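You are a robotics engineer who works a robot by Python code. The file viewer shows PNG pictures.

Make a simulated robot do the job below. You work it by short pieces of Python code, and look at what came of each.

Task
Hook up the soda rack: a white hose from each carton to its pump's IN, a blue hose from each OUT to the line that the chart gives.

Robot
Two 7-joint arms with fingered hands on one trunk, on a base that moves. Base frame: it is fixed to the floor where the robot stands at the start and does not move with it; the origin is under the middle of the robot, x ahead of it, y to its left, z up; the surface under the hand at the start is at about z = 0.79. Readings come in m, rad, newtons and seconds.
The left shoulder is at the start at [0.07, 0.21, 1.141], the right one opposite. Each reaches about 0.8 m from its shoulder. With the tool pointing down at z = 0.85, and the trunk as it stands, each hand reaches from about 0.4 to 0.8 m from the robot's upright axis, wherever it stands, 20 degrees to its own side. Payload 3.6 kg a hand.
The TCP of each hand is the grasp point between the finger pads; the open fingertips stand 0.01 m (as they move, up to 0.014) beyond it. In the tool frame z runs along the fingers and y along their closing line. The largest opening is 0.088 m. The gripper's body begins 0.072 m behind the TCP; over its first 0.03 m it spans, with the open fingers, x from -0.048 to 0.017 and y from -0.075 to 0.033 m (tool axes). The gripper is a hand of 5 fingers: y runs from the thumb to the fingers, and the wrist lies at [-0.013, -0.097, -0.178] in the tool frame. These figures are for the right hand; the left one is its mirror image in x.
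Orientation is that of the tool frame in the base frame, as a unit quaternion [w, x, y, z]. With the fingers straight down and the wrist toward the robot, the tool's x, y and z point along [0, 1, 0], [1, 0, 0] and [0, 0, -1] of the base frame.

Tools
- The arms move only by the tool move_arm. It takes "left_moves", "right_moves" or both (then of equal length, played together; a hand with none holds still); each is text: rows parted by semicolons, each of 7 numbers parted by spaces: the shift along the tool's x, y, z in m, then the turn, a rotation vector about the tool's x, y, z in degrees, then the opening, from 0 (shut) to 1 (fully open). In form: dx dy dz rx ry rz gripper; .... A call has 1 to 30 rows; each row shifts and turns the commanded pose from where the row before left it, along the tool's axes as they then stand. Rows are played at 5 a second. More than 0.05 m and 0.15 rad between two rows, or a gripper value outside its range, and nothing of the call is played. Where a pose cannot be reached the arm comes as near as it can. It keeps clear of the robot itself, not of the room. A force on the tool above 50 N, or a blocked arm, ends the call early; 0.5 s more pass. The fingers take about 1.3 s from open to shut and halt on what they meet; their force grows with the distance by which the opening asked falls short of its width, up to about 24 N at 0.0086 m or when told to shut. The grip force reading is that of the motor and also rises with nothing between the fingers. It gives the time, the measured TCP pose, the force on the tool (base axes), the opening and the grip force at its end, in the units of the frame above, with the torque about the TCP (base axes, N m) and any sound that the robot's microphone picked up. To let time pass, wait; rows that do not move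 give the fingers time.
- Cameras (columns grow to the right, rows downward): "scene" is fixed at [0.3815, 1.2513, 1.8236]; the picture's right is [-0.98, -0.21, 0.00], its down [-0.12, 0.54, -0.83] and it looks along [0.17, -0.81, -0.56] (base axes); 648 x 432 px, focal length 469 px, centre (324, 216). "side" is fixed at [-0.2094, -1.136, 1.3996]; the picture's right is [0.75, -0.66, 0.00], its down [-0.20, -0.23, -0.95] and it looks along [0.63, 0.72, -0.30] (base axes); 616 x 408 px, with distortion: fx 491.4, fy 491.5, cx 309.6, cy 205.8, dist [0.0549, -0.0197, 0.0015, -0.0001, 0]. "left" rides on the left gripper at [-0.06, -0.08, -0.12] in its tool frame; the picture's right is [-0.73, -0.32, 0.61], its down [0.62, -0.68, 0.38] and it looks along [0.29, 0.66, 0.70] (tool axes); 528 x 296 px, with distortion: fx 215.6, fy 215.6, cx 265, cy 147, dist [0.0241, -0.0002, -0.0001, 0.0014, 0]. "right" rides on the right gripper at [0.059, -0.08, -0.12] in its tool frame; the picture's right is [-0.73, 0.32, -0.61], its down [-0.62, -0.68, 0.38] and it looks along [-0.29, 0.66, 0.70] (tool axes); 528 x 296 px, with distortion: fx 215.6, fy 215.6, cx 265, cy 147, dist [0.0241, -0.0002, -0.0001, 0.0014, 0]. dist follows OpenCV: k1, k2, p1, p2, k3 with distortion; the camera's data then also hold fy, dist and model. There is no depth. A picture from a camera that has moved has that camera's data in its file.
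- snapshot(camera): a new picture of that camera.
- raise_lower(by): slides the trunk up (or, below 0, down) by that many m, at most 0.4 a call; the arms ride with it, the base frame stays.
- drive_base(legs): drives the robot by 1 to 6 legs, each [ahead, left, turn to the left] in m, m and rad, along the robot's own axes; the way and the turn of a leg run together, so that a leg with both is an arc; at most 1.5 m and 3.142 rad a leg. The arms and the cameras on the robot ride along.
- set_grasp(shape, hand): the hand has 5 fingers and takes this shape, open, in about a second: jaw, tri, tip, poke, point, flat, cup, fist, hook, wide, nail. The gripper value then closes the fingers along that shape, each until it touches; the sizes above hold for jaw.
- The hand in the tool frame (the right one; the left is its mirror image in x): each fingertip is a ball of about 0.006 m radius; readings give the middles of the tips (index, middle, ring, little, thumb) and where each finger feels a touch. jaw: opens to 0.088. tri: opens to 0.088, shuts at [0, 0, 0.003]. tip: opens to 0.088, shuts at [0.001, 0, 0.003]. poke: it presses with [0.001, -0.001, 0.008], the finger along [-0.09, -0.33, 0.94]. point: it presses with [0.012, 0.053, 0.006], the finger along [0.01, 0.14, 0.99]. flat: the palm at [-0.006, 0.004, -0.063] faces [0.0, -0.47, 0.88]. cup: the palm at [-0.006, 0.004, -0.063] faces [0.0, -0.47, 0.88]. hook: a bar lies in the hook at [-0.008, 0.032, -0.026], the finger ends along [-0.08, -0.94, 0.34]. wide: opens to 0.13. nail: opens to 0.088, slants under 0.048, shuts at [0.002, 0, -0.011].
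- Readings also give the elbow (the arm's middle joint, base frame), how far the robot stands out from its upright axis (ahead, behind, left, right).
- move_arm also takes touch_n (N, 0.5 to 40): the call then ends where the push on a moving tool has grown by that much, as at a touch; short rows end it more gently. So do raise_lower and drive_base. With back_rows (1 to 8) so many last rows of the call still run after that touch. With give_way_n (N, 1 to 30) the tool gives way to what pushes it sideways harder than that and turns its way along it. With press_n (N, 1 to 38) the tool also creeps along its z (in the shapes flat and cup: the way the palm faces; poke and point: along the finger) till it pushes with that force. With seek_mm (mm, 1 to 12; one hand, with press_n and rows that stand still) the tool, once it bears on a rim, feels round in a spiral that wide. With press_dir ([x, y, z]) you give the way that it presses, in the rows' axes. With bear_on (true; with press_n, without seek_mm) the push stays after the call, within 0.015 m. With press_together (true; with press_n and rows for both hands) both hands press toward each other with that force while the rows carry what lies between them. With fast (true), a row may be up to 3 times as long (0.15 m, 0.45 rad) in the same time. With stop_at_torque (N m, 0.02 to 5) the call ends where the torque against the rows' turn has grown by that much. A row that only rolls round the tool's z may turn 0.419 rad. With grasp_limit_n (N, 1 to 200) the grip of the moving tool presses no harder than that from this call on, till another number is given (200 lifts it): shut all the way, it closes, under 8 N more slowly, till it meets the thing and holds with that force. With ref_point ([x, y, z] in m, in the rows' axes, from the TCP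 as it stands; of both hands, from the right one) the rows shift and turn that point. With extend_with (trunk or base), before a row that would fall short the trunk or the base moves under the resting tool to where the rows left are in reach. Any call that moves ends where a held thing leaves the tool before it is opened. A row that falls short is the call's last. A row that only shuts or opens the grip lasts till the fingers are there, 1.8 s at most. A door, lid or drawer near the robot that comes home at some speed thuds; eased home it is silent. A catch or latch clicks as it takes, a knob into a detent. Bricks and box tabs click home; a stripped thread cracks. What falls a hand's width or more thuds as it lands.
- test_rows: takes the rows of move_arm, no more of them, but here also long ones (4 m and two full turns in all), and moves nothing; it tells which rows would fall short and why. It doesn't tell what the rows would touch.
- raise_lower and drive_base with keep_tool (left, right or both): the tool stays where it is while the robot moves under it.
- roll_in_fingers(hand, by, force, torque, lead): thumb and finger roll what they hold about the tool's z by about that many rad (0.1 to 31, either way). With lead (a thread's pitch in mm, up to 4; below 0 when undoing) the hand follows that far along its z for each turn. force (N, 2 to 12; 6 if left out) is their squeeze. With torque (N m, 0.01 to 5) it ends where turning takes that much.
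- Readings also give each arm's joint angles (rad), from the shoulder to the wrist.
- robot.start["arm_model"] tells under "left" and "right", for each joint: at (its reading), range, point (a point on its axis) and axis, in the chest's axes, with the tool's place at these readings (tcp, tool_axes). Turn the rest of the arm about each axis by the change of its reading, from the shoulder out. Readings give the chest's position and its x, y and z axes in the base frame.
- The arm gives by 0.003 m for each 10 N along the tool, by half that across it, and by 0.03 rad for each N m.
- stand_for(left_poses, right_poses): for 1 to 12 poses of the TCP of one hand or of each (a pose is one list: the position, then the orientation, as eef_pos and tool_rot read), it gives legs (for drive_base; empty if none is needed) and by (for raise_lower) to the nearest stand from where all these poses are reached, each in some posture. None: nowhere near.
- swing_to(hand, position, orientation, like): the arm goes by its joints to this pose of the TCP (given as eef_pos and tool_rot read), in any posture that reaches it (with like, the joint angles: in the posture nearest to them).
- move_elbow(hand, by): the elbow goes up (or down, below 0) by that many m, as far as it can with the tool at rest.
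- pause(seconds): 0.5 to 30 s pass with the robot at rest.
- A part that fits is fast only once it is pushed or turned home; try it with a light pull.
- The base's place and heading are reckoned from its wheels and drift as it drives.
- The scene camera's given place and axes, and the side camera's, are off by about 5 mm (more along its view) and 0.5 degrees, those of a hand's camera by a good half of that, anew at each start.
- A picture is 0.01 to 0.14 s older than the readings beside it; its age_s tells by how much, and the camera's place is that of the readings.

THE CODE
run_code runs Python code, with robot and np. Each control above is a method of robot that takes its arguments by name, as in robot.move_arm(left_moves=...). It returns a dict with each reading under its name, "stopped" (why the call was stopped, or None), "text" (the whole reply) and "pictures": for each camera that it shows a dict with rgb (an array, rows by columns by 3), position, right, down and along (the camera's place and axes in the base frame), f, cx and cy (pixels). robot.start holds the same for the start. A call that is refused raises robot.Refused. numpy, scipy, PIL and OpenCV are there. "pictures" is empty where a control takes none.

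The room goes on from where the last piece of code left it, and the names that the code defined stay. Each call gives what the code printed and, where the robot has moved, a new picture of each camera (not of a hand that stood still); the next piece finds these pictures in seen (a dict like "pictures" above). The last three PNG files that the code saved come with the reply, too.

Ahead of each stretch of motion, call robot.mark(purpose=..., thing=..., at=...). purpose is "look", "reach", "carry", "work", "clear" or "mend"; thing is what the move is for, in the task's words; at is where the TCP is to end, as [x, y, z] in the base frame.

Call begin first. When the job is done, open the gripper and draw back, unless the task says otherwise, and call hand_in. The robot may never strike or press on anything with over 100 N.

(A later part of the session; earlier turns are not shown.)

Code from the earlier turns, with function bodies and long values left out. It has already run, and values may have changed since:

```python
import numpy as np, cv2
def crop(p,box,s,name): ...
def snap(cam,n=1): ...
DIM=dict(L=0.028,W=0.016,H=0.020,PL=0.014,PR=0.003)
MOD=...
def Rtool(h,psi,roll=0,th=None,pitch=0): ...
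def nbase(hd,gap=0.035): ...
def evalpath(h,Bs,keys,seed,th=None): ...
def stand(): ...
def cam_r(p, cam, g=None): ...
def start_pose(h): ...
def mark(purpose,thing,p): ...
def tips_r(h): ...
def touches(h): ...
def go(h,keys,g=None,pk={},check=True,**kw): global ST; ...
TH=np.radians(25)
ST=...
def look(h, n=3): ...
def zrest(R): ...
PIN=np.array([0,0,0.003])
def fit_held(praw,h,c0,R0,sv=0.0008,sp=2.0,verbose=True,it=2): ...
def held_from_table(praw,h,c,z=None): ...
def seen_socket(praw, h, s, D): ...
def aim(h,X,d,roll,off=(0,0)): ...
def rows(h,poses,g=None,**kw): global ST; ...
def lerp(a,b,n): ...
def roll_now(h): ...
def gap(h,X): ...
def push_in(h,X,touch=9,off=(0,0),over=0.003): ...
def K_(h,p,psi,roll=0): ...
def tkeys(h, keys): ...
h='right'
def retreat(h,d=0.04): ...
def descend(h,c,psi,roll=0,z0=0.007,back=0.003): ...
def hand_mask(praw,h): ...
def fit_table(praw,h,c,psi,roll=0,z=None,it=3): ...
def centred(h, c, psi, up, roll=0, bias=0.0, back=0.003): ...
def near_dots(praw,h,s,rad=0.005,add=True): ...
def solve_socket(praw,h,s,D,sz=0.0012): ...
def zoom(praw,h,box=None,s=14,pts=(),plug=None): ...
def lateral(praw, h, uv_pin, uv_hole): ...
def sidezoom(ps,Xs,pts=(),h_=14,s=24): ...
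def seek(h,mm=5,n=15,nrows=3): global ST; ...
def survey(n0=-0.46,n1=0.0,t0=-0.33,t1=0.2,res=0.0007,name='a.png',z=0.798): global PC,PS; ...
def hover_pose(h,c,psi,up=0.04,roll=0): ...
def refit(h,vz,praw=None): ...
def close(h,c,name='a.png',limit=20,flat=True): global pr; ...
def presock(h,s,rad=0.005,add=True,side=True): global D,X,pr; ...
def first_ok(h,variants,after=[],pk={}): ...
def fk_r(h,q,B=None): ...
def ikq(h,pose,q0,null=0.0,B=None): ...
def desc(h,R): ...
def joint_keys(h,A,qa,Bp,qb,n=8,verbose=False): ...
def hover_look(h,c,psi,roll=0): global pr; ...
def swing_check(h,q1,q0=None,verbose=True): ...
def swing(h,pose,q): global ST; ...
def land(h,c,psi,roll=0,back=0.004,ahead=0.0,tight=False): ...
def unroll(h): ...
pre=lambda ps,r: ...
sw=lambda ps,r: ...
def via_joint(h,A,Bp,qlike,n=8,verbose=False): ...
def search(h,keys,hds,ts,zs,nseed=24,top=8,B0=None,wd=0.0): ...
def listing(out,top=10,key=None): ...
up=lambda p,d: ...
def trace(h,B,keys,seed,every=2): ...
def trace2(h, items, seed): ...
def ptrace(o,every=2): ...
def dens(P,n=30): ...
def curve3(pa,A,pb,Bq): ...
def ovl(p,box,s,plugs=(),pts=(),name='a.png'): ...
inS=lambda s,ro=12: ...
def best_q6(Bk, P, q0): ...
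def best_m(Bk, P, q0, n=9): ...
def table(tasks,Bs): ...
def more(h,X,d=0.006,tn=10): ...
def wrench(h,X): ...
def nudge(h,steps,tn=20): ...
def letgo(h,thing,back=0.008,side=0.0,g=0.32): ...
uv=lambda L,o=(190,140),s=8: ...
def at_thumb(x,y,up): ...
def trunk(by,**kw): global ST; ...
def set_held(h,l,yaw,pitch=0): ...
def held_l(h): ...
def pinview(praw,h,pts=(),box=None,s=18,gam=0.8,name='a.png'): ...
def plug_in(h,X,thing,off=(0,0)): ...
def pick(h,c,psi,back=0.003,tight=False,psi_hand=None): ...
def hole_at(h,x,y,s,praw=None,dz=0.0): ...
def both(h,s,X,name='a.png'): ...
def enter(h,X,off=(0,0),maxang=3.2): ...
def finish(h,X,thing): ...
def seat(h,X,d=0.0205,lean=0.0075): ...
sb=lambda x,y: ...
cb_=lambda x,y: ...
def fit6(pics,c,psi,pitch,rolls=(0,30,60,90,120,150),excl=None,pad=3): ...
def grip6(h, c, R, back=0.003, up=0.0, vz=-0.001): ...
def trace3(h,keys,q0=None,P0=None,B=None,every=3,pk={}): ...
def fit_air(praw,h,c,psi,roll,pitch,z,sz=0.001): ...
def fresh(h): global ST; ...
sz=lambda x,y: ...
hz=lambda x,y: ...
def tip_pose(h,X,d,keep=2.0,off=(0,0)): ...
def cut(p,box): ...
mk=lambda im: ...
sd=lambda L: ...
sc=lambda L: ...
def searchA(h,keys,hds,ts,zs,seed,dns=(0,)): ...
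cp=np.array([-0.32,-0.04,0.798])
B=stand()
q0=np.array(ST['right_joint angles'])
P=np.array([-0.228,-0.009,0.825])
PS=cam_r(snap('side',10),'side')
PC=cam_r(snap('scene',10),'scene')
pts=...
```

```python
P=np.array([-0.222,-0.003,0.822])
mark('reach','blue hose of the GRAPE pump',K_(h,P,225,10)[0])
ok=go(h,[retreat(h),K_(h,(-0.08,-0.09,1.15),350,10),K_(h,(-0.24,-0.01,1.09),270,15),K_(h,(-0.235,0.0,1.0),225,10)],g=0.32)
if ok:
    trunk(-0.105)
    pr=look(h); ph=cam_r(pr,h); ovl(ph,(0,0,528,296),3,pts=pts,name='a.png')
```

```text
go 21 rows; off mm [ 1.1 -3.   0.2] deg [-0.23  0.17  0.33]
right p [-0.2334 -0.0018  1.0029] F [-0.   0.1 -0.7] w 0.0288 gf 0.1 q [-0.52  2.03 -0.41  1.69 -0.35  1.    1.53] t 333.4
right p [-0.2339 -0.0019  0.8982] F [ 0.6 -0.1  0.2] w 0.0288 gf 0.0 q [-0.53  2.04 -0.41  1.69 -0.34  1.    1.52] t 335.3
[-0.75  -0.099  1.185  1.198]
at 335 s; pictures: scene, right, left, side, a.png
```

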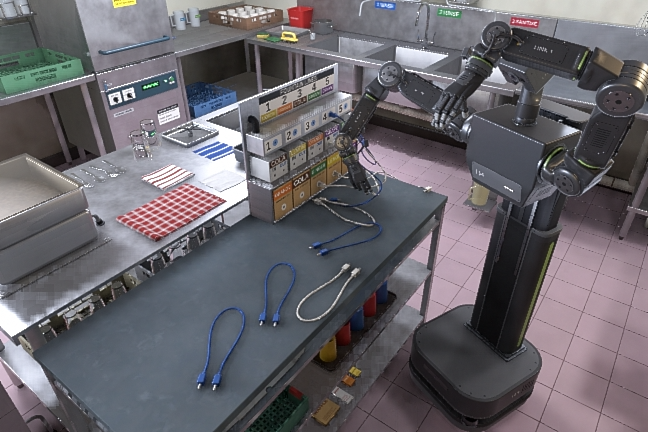

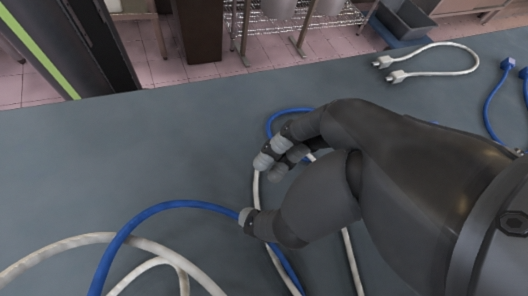

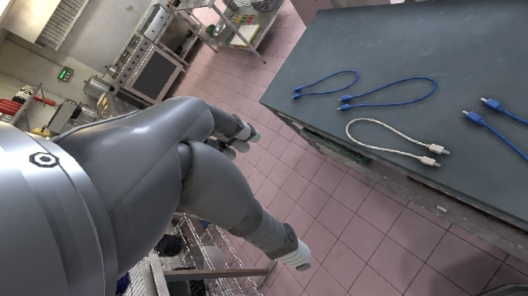

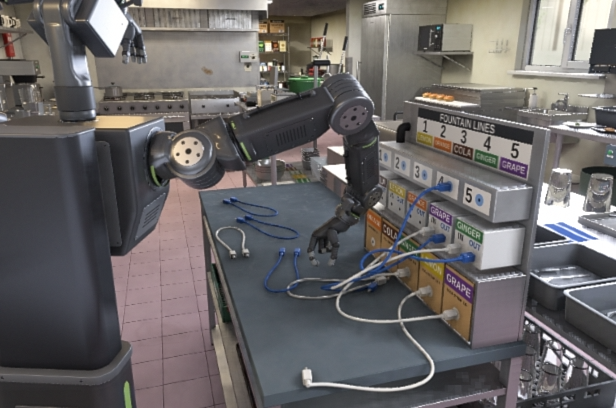

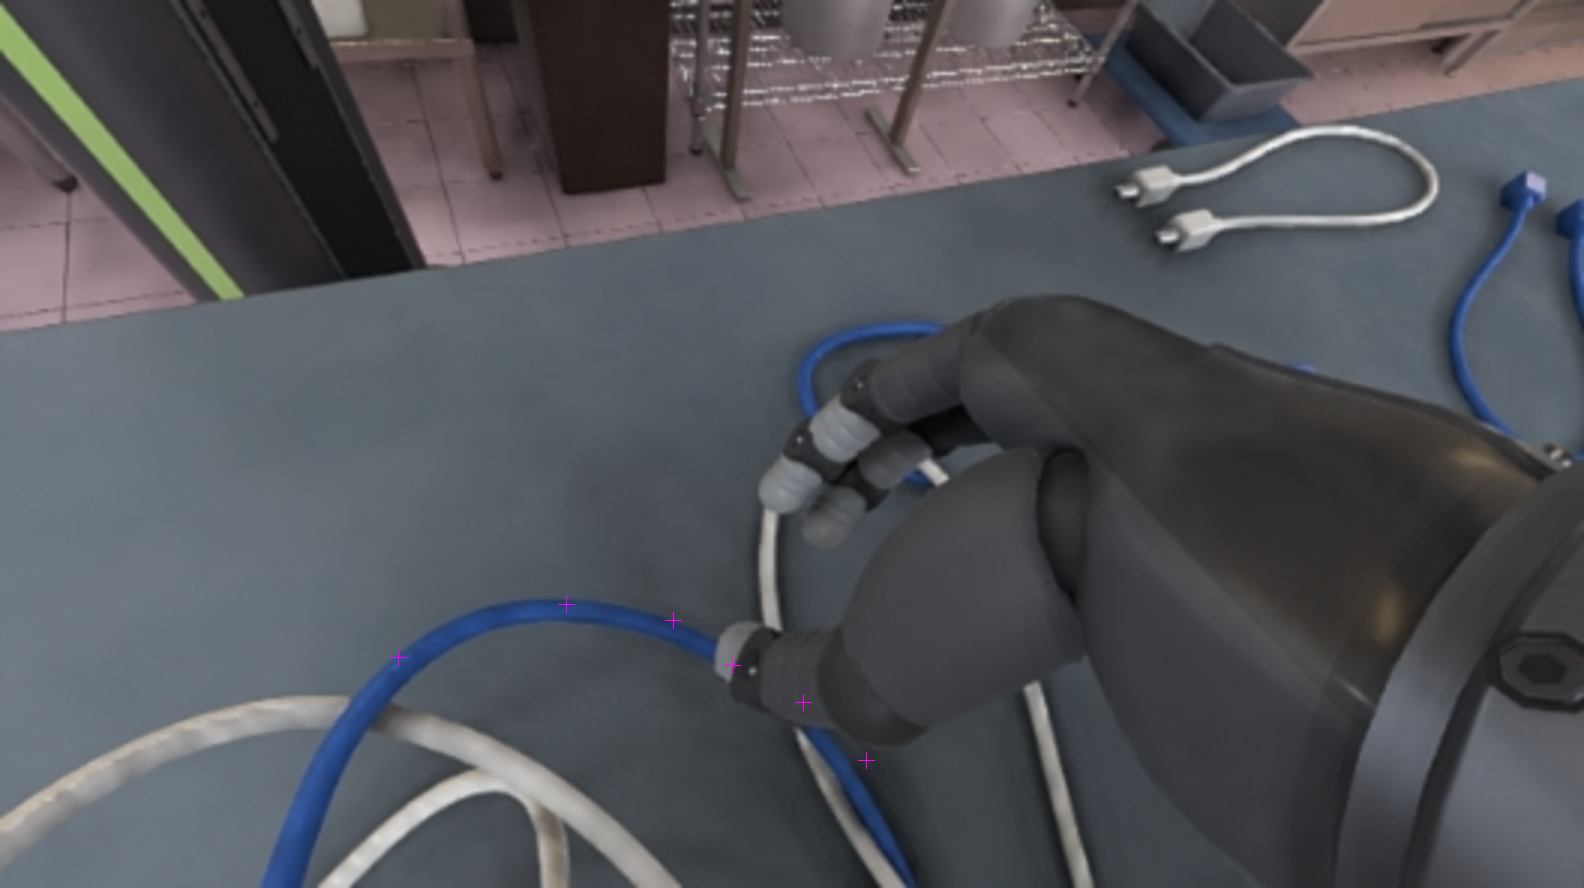

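```python
A=(np.array([(400,660),(480,622),(560,610),(640,622),(705,648),(820,740),(860,795),(900,870)])+0.5)/3-0.5
Bq=(np.array([(1220,210),(1285,270),(1303,330),(1290,400),(1240,470),(1140,545),(1050,600),(950,640),(835,660),(760,660),(700,655)])+0.5)/16-0.5+[300,165]
cv=curve3(ph,A,PC,Bq)
ovl(PS,(275,240,425,320),12,pts=cv,name='a.png')
```

```text
[-0.243 -0.079  0.897] 0.1 0
[-0.239 -0.061  0.915] 0.1 0
[-0.255 -0.052  0.853] 0.2 3
[-0.247 -0.033  0.844] 0.3 4
[-0.235 -0.016  0.832] 0.2 5
[-0.198  0.012  0.81 ] 0.1 7
[-0.178  0.019  0.803] 0.0 8
[-0.153  0.024  0.797] 0.1 9
at 335 s; pictures: a.png
```

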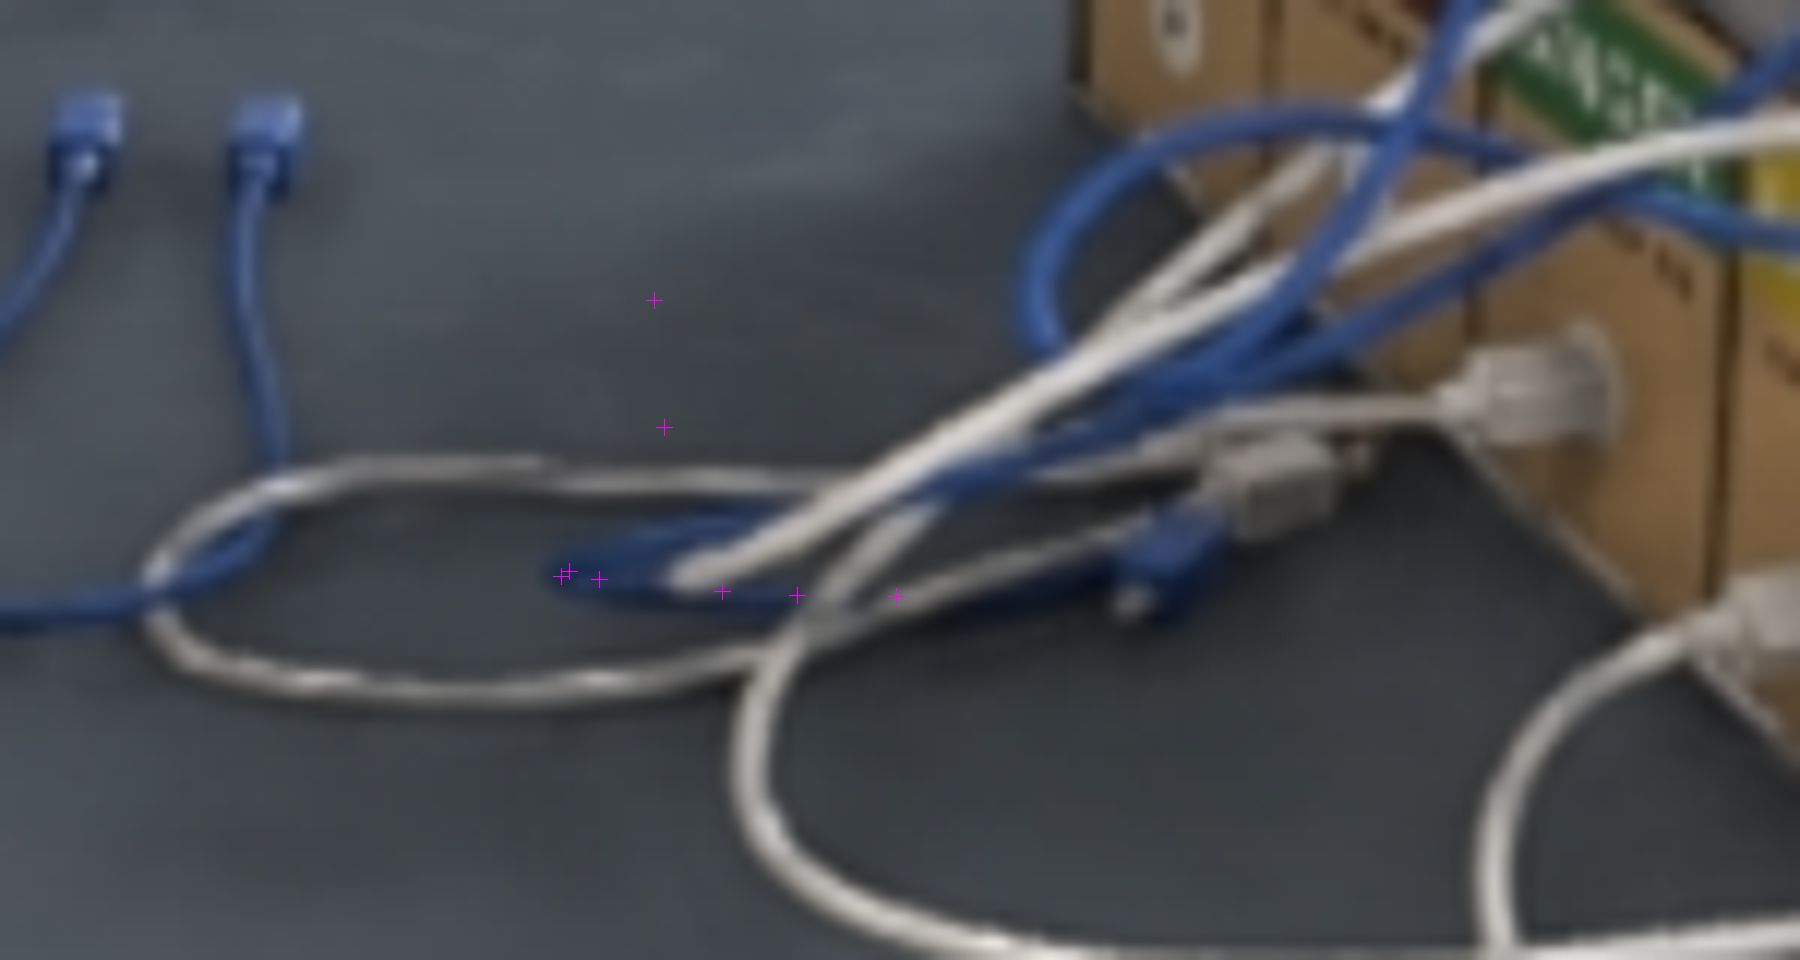

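```python
P=np.array([-0.220,-0.001,0.819]); R=Rtool(h,220,5)
tp=(P-R@np.array([0,0,0.001]),R)
go(h,[(up(tp[0],0.03)-R[:,1]*0.004,R),tp],pk=dict(vs=0.025),touch_n=4)
pr=look(h); ph=cam_r(pr,h); ovl(ph,(170,110,350,260),7,pts=[P],name='a.png'); print(tips_r(h).round(3))
ovl(cam_r(snap('side',6),'side'),(275,220,425,320),10,pts=[P],name='b.png')
```

```text
go 5 rows; off mm [-0.9 -0.8 -1.9] deg [0.03 0.17 0.12]
right p [-0.2207 -0.0015  0.818 ] F [-0.3 -0.9 -0.6] w 0.0288 gf 0.1 q [-1.04  1.85  0.03  1.44 -0.31  1.    1.43] t 339.0
[[-0.24   0.009  0.819]
 [-0.229  0.018  0.811]
 [-0.188  0.022  0.853]
 [-0.18   0.029  0.853]
 [-0.207 -0.017  0.82 ]]
at 339 s; pictures: scene, right, side, a.png, b.png
```

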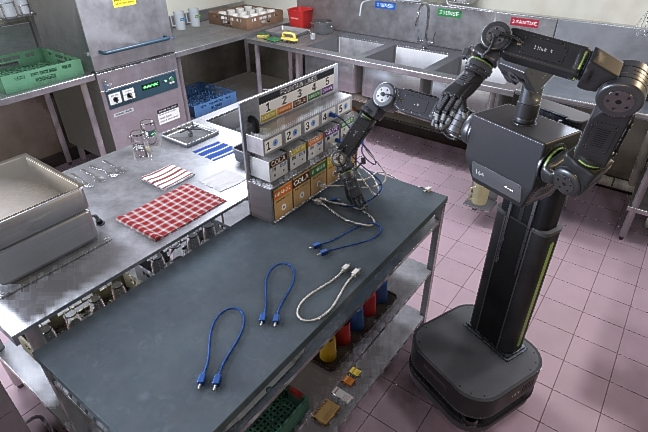

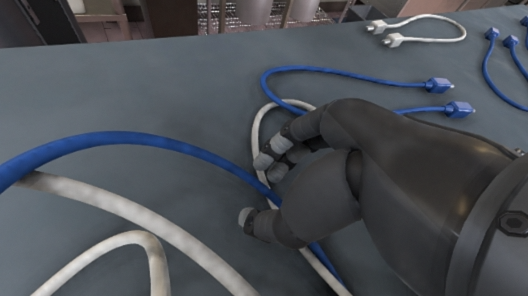

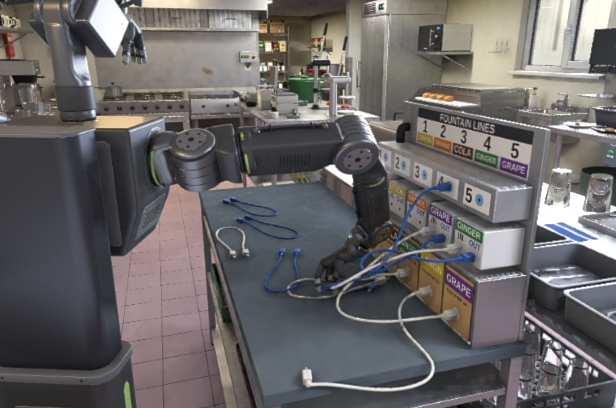

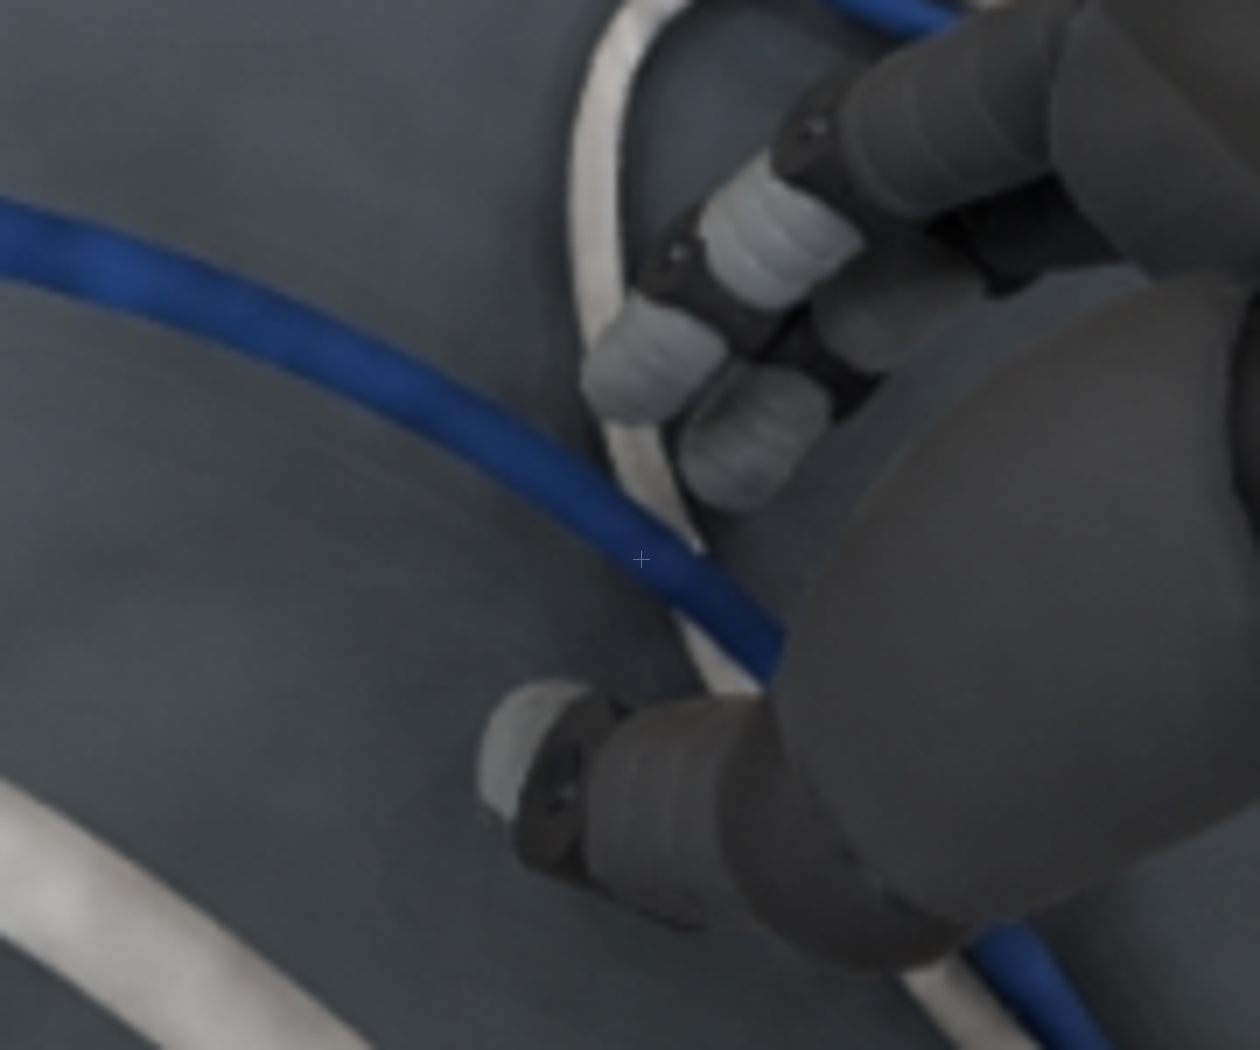

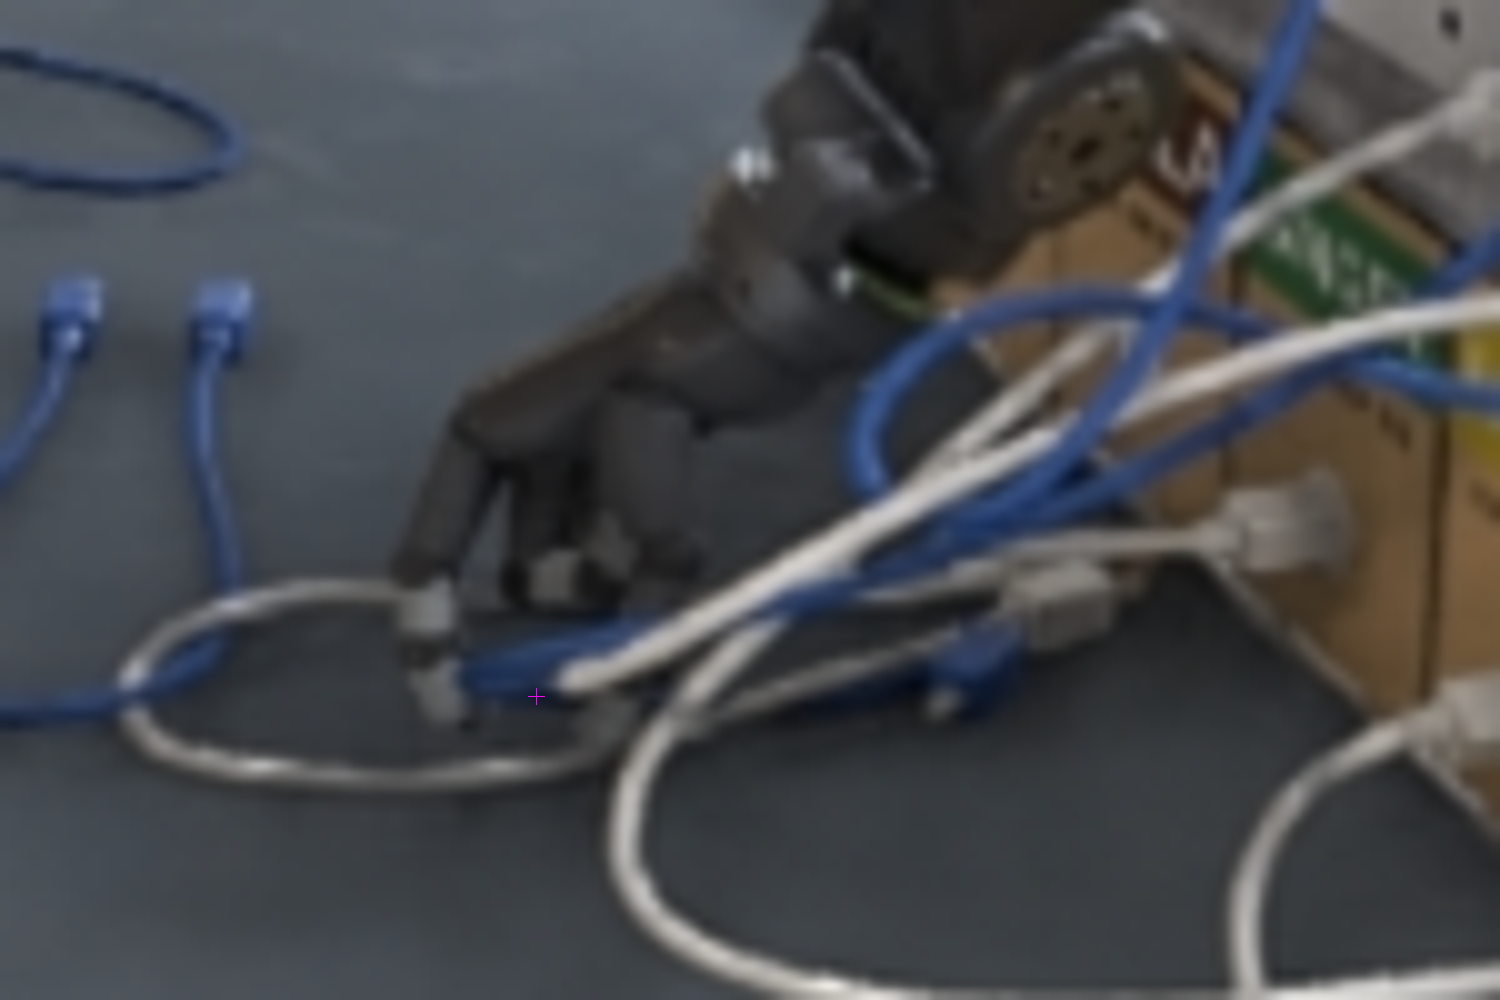

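```python
a=start_pose(h); rows(h,[a,a],g=0.0,grasp_limit_n=12)
if touches(h) is not None and len(touches(h))>=2:
    mark('carry','blue hose of the GRAPE pump',(-0.285,-0.03,0.90))
    go(h,[K_(h,(-0.255,-0.012,0.85),225,8),K_(h,(-0.29,-0.04,0.905),235,10)],pk=dict(vs=0.025),touch_n=8)
    ovl(cam_r(snap('side',6),'side'),(255,200,425,320),9,name='a.png'); ovl(cam_r(snap('scene',6),'scene'),(295,150,405,240),14,name='b.png')
```

```text
right p [-0.2206 -0.0013  0.8182] F [ 0.7 -0.3 -0.2] w 0.0002 gf 11.5 q [-1.04  1.85  0.03  1.44 -0.31  1.    1.43] t 341.0
at 341 s; pictures: scene, right, side
```

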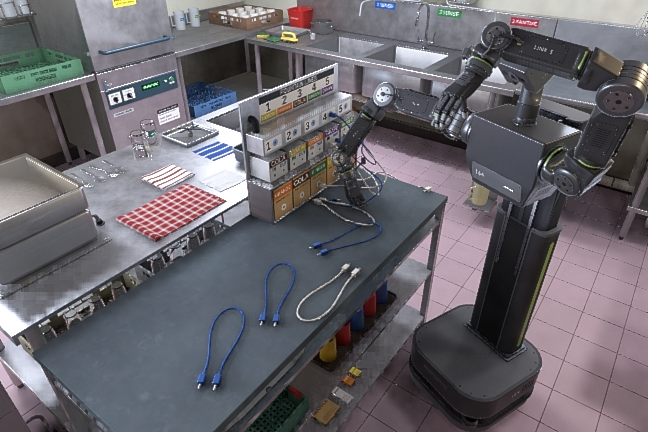

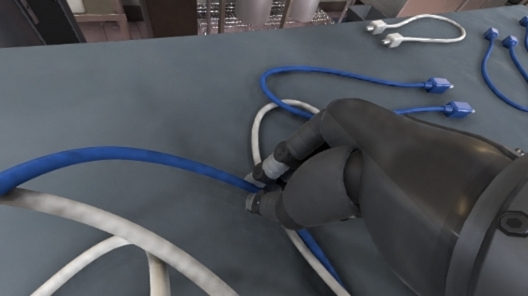

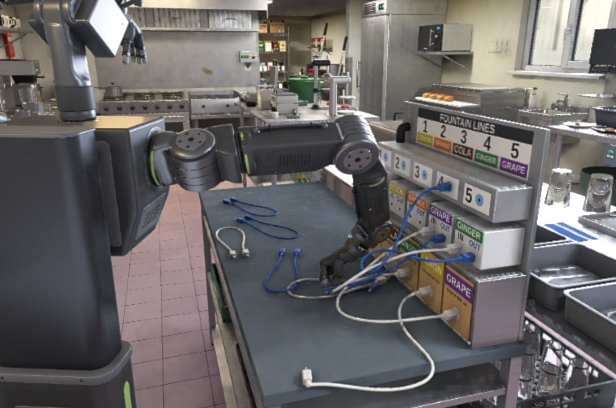

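```python
pr=look(h); ph=cam_r(pr,h); PS=cam_r(snap('side',10),'side'); PC=cam_r(snap('scene',10),'scene')
ovl(ph,(130,110,350,296),6,pts=[P],name='a.png'); print(tips_r(h).round(3), ST['text'][-900:])
ovl(PS,(300,260,380,310),20,pts=[P],name='b.png'); ovl(PC,(330,170,400,220),20,pts=[P],name='c.png')
```

```text
[[-0.228 -0.006  0.82 ]
 [-0.216  0.003  0.812]
 [-0.188  0.023  0.855]
 [-0.181  0.029  0.856]
 [-0.215 -0.008  0.816]] t_elbow: [-0.0421, 0.134, 1.4777]
right_eef_pos: [0.5603, -0.3335, 0.8182]
right_tool_rot: [-0.21, -0.117, 0.968, -0.07]
right_contact_force: [0.5, -0.6, -0.2]
right_mean force: [-0.25, 0.09, -0.05]
right_wrist_torque: [-0.02, 0.02, -0.01]
right_gripper_width: 0.0002
right_grip_force: 11.5
right_shape: tri
right_fingertips: [[0.0086, 0.0009, 0.0028], [-0.0081, 0.0009, 0.004], [-0.0209, -0.0062, -0.0494], [-0.0295, -0.0056, -0.0543], [-0.0014, -0.0087, 0.003]]
right_joint angles: [-1.042, 1.848, 0.031, 1.44, -0.314, 1.005, 1.429]
right_elbow: [0.4974, -0.4589, 1.2186]
right joints allow a turn about the tool's z of: [2.793, 0.0]
trunk travel left (down, up): [-0.733, 0.207]
robot x, y, heading: [0.0402, -0.1952, 0.742]
stands out: [0.474, 0.267, 0.366, 0.631]
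chest position: [0.0413, -0.1953, 1.1985]
chest axes: [[0.7355, 0.6776, -0.0017], [-0.6776, 0.7355, 0.0015], [0.0023, 0.0001, 1.0]]
at 341 s; pictures: a.png, b.png, c.png
```

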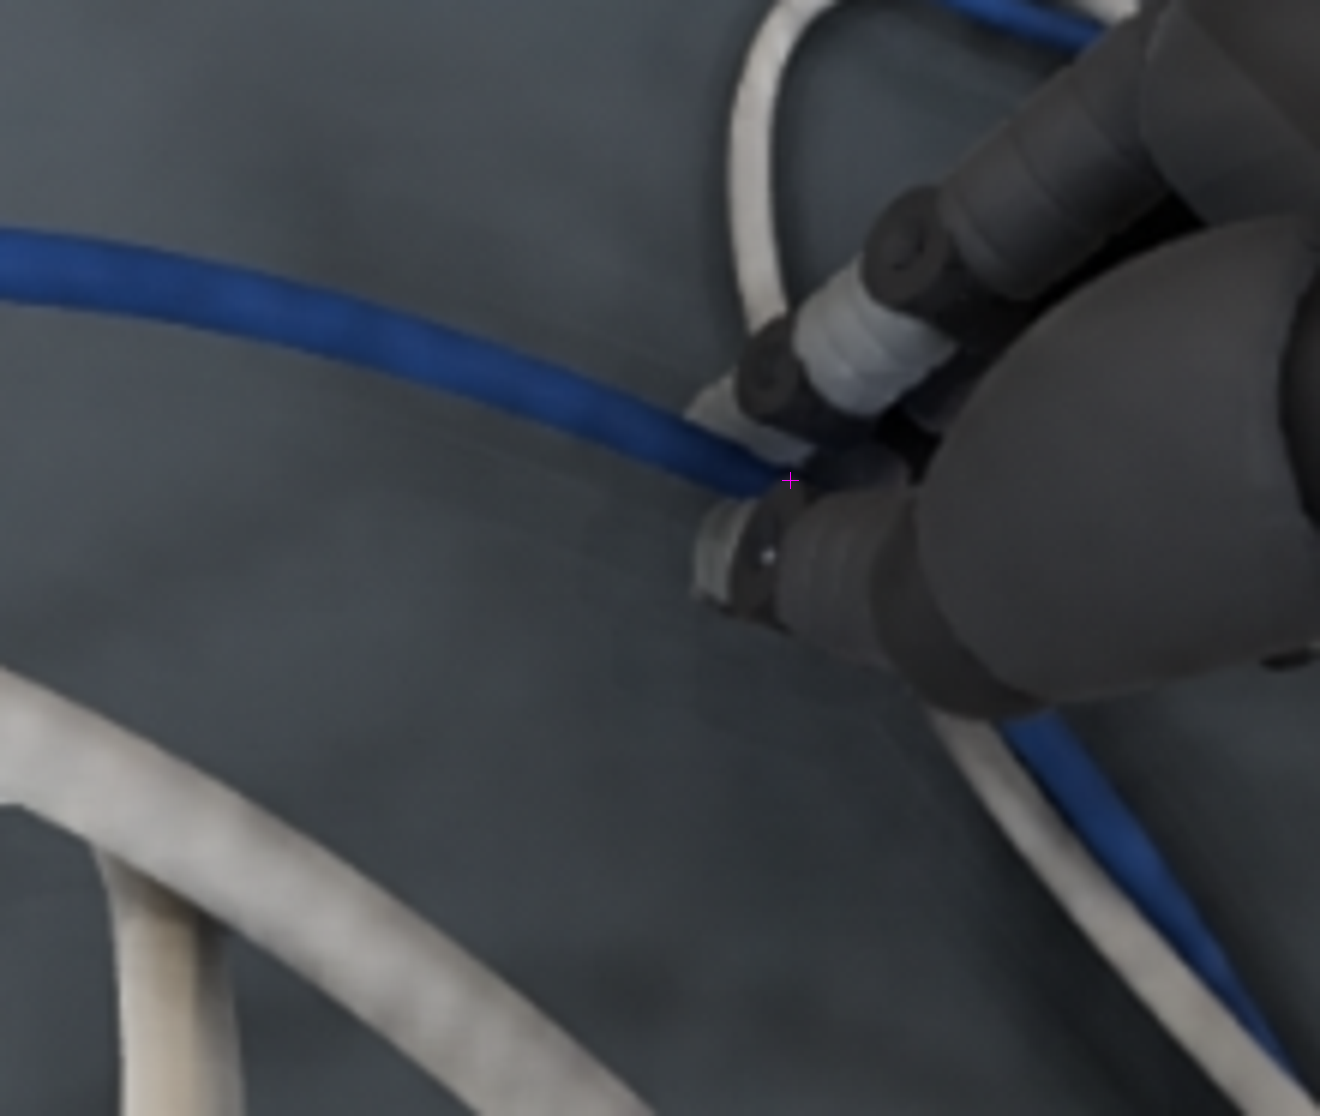

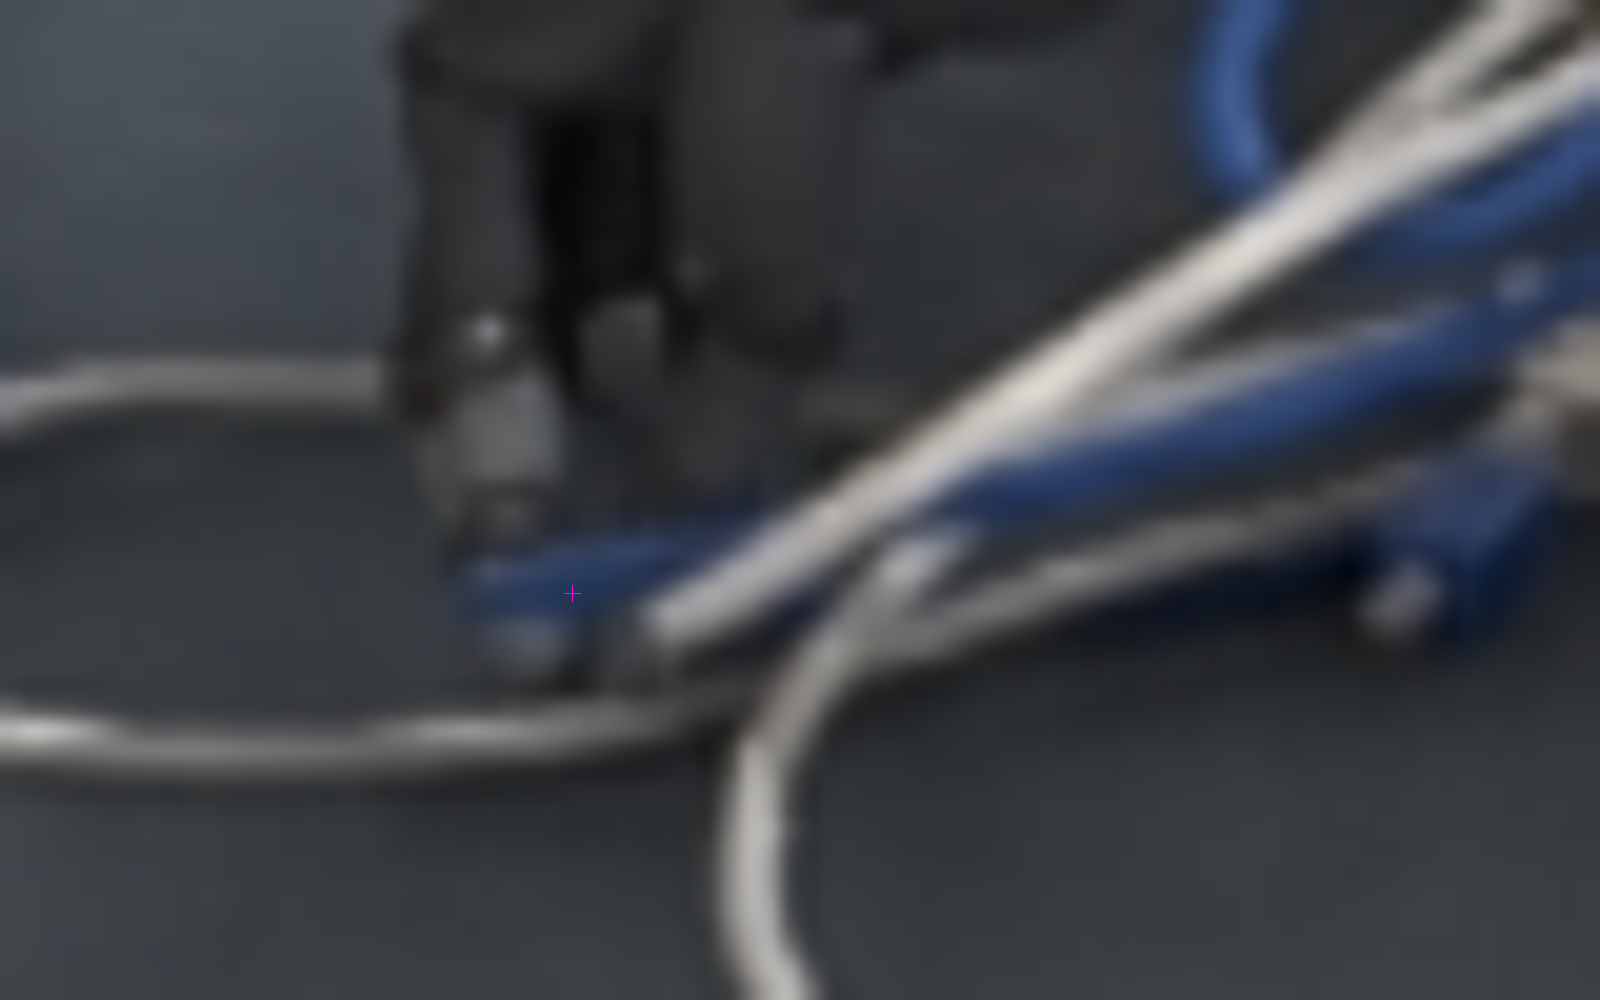

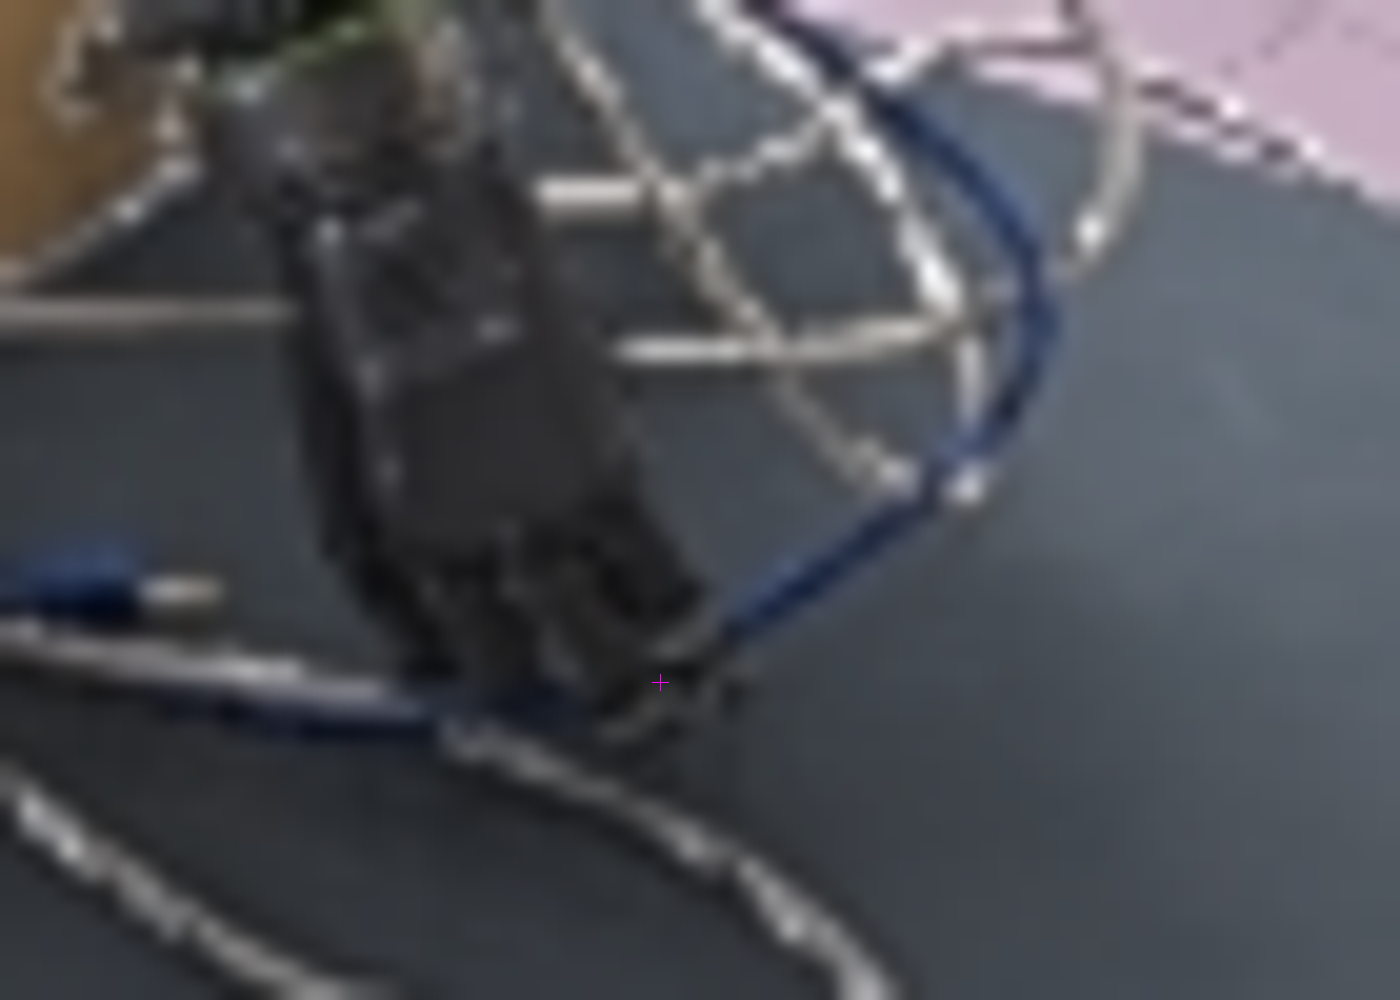

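```python
mark('carry','blue hose of the GRAPE pump',(-0.285,-0.03,0.90))
go(h,[K_(h,(-0.250,-0.010,0.85),225,8),K_(h,(-0.285,-0.03,0.90),232,10)],pk=dict(vs=0.025),touch_n=8)
ovl(cam_r(snap('side',6),'side'),(255,200,425,320),9,name='a.png'); ovl(cam_r(snap('scene',6),'scene'),(295,150,405,240),14,name='b.png')
```

```text
go 6 rows; off mm [-0.4 -0.1 -0.6] deg [ 0.19 -0.24 -0.28]
right p [-0.285  -0.0288  0.9021] F [0.8 0.  0. ] w 0.0002 gf 12.2 q [-0.39  2.12 -0.58  1.94 -0.38  0.87  1.48] t 346.3
at 346 s; pictures: scene, right, side, a.png, b.png
```

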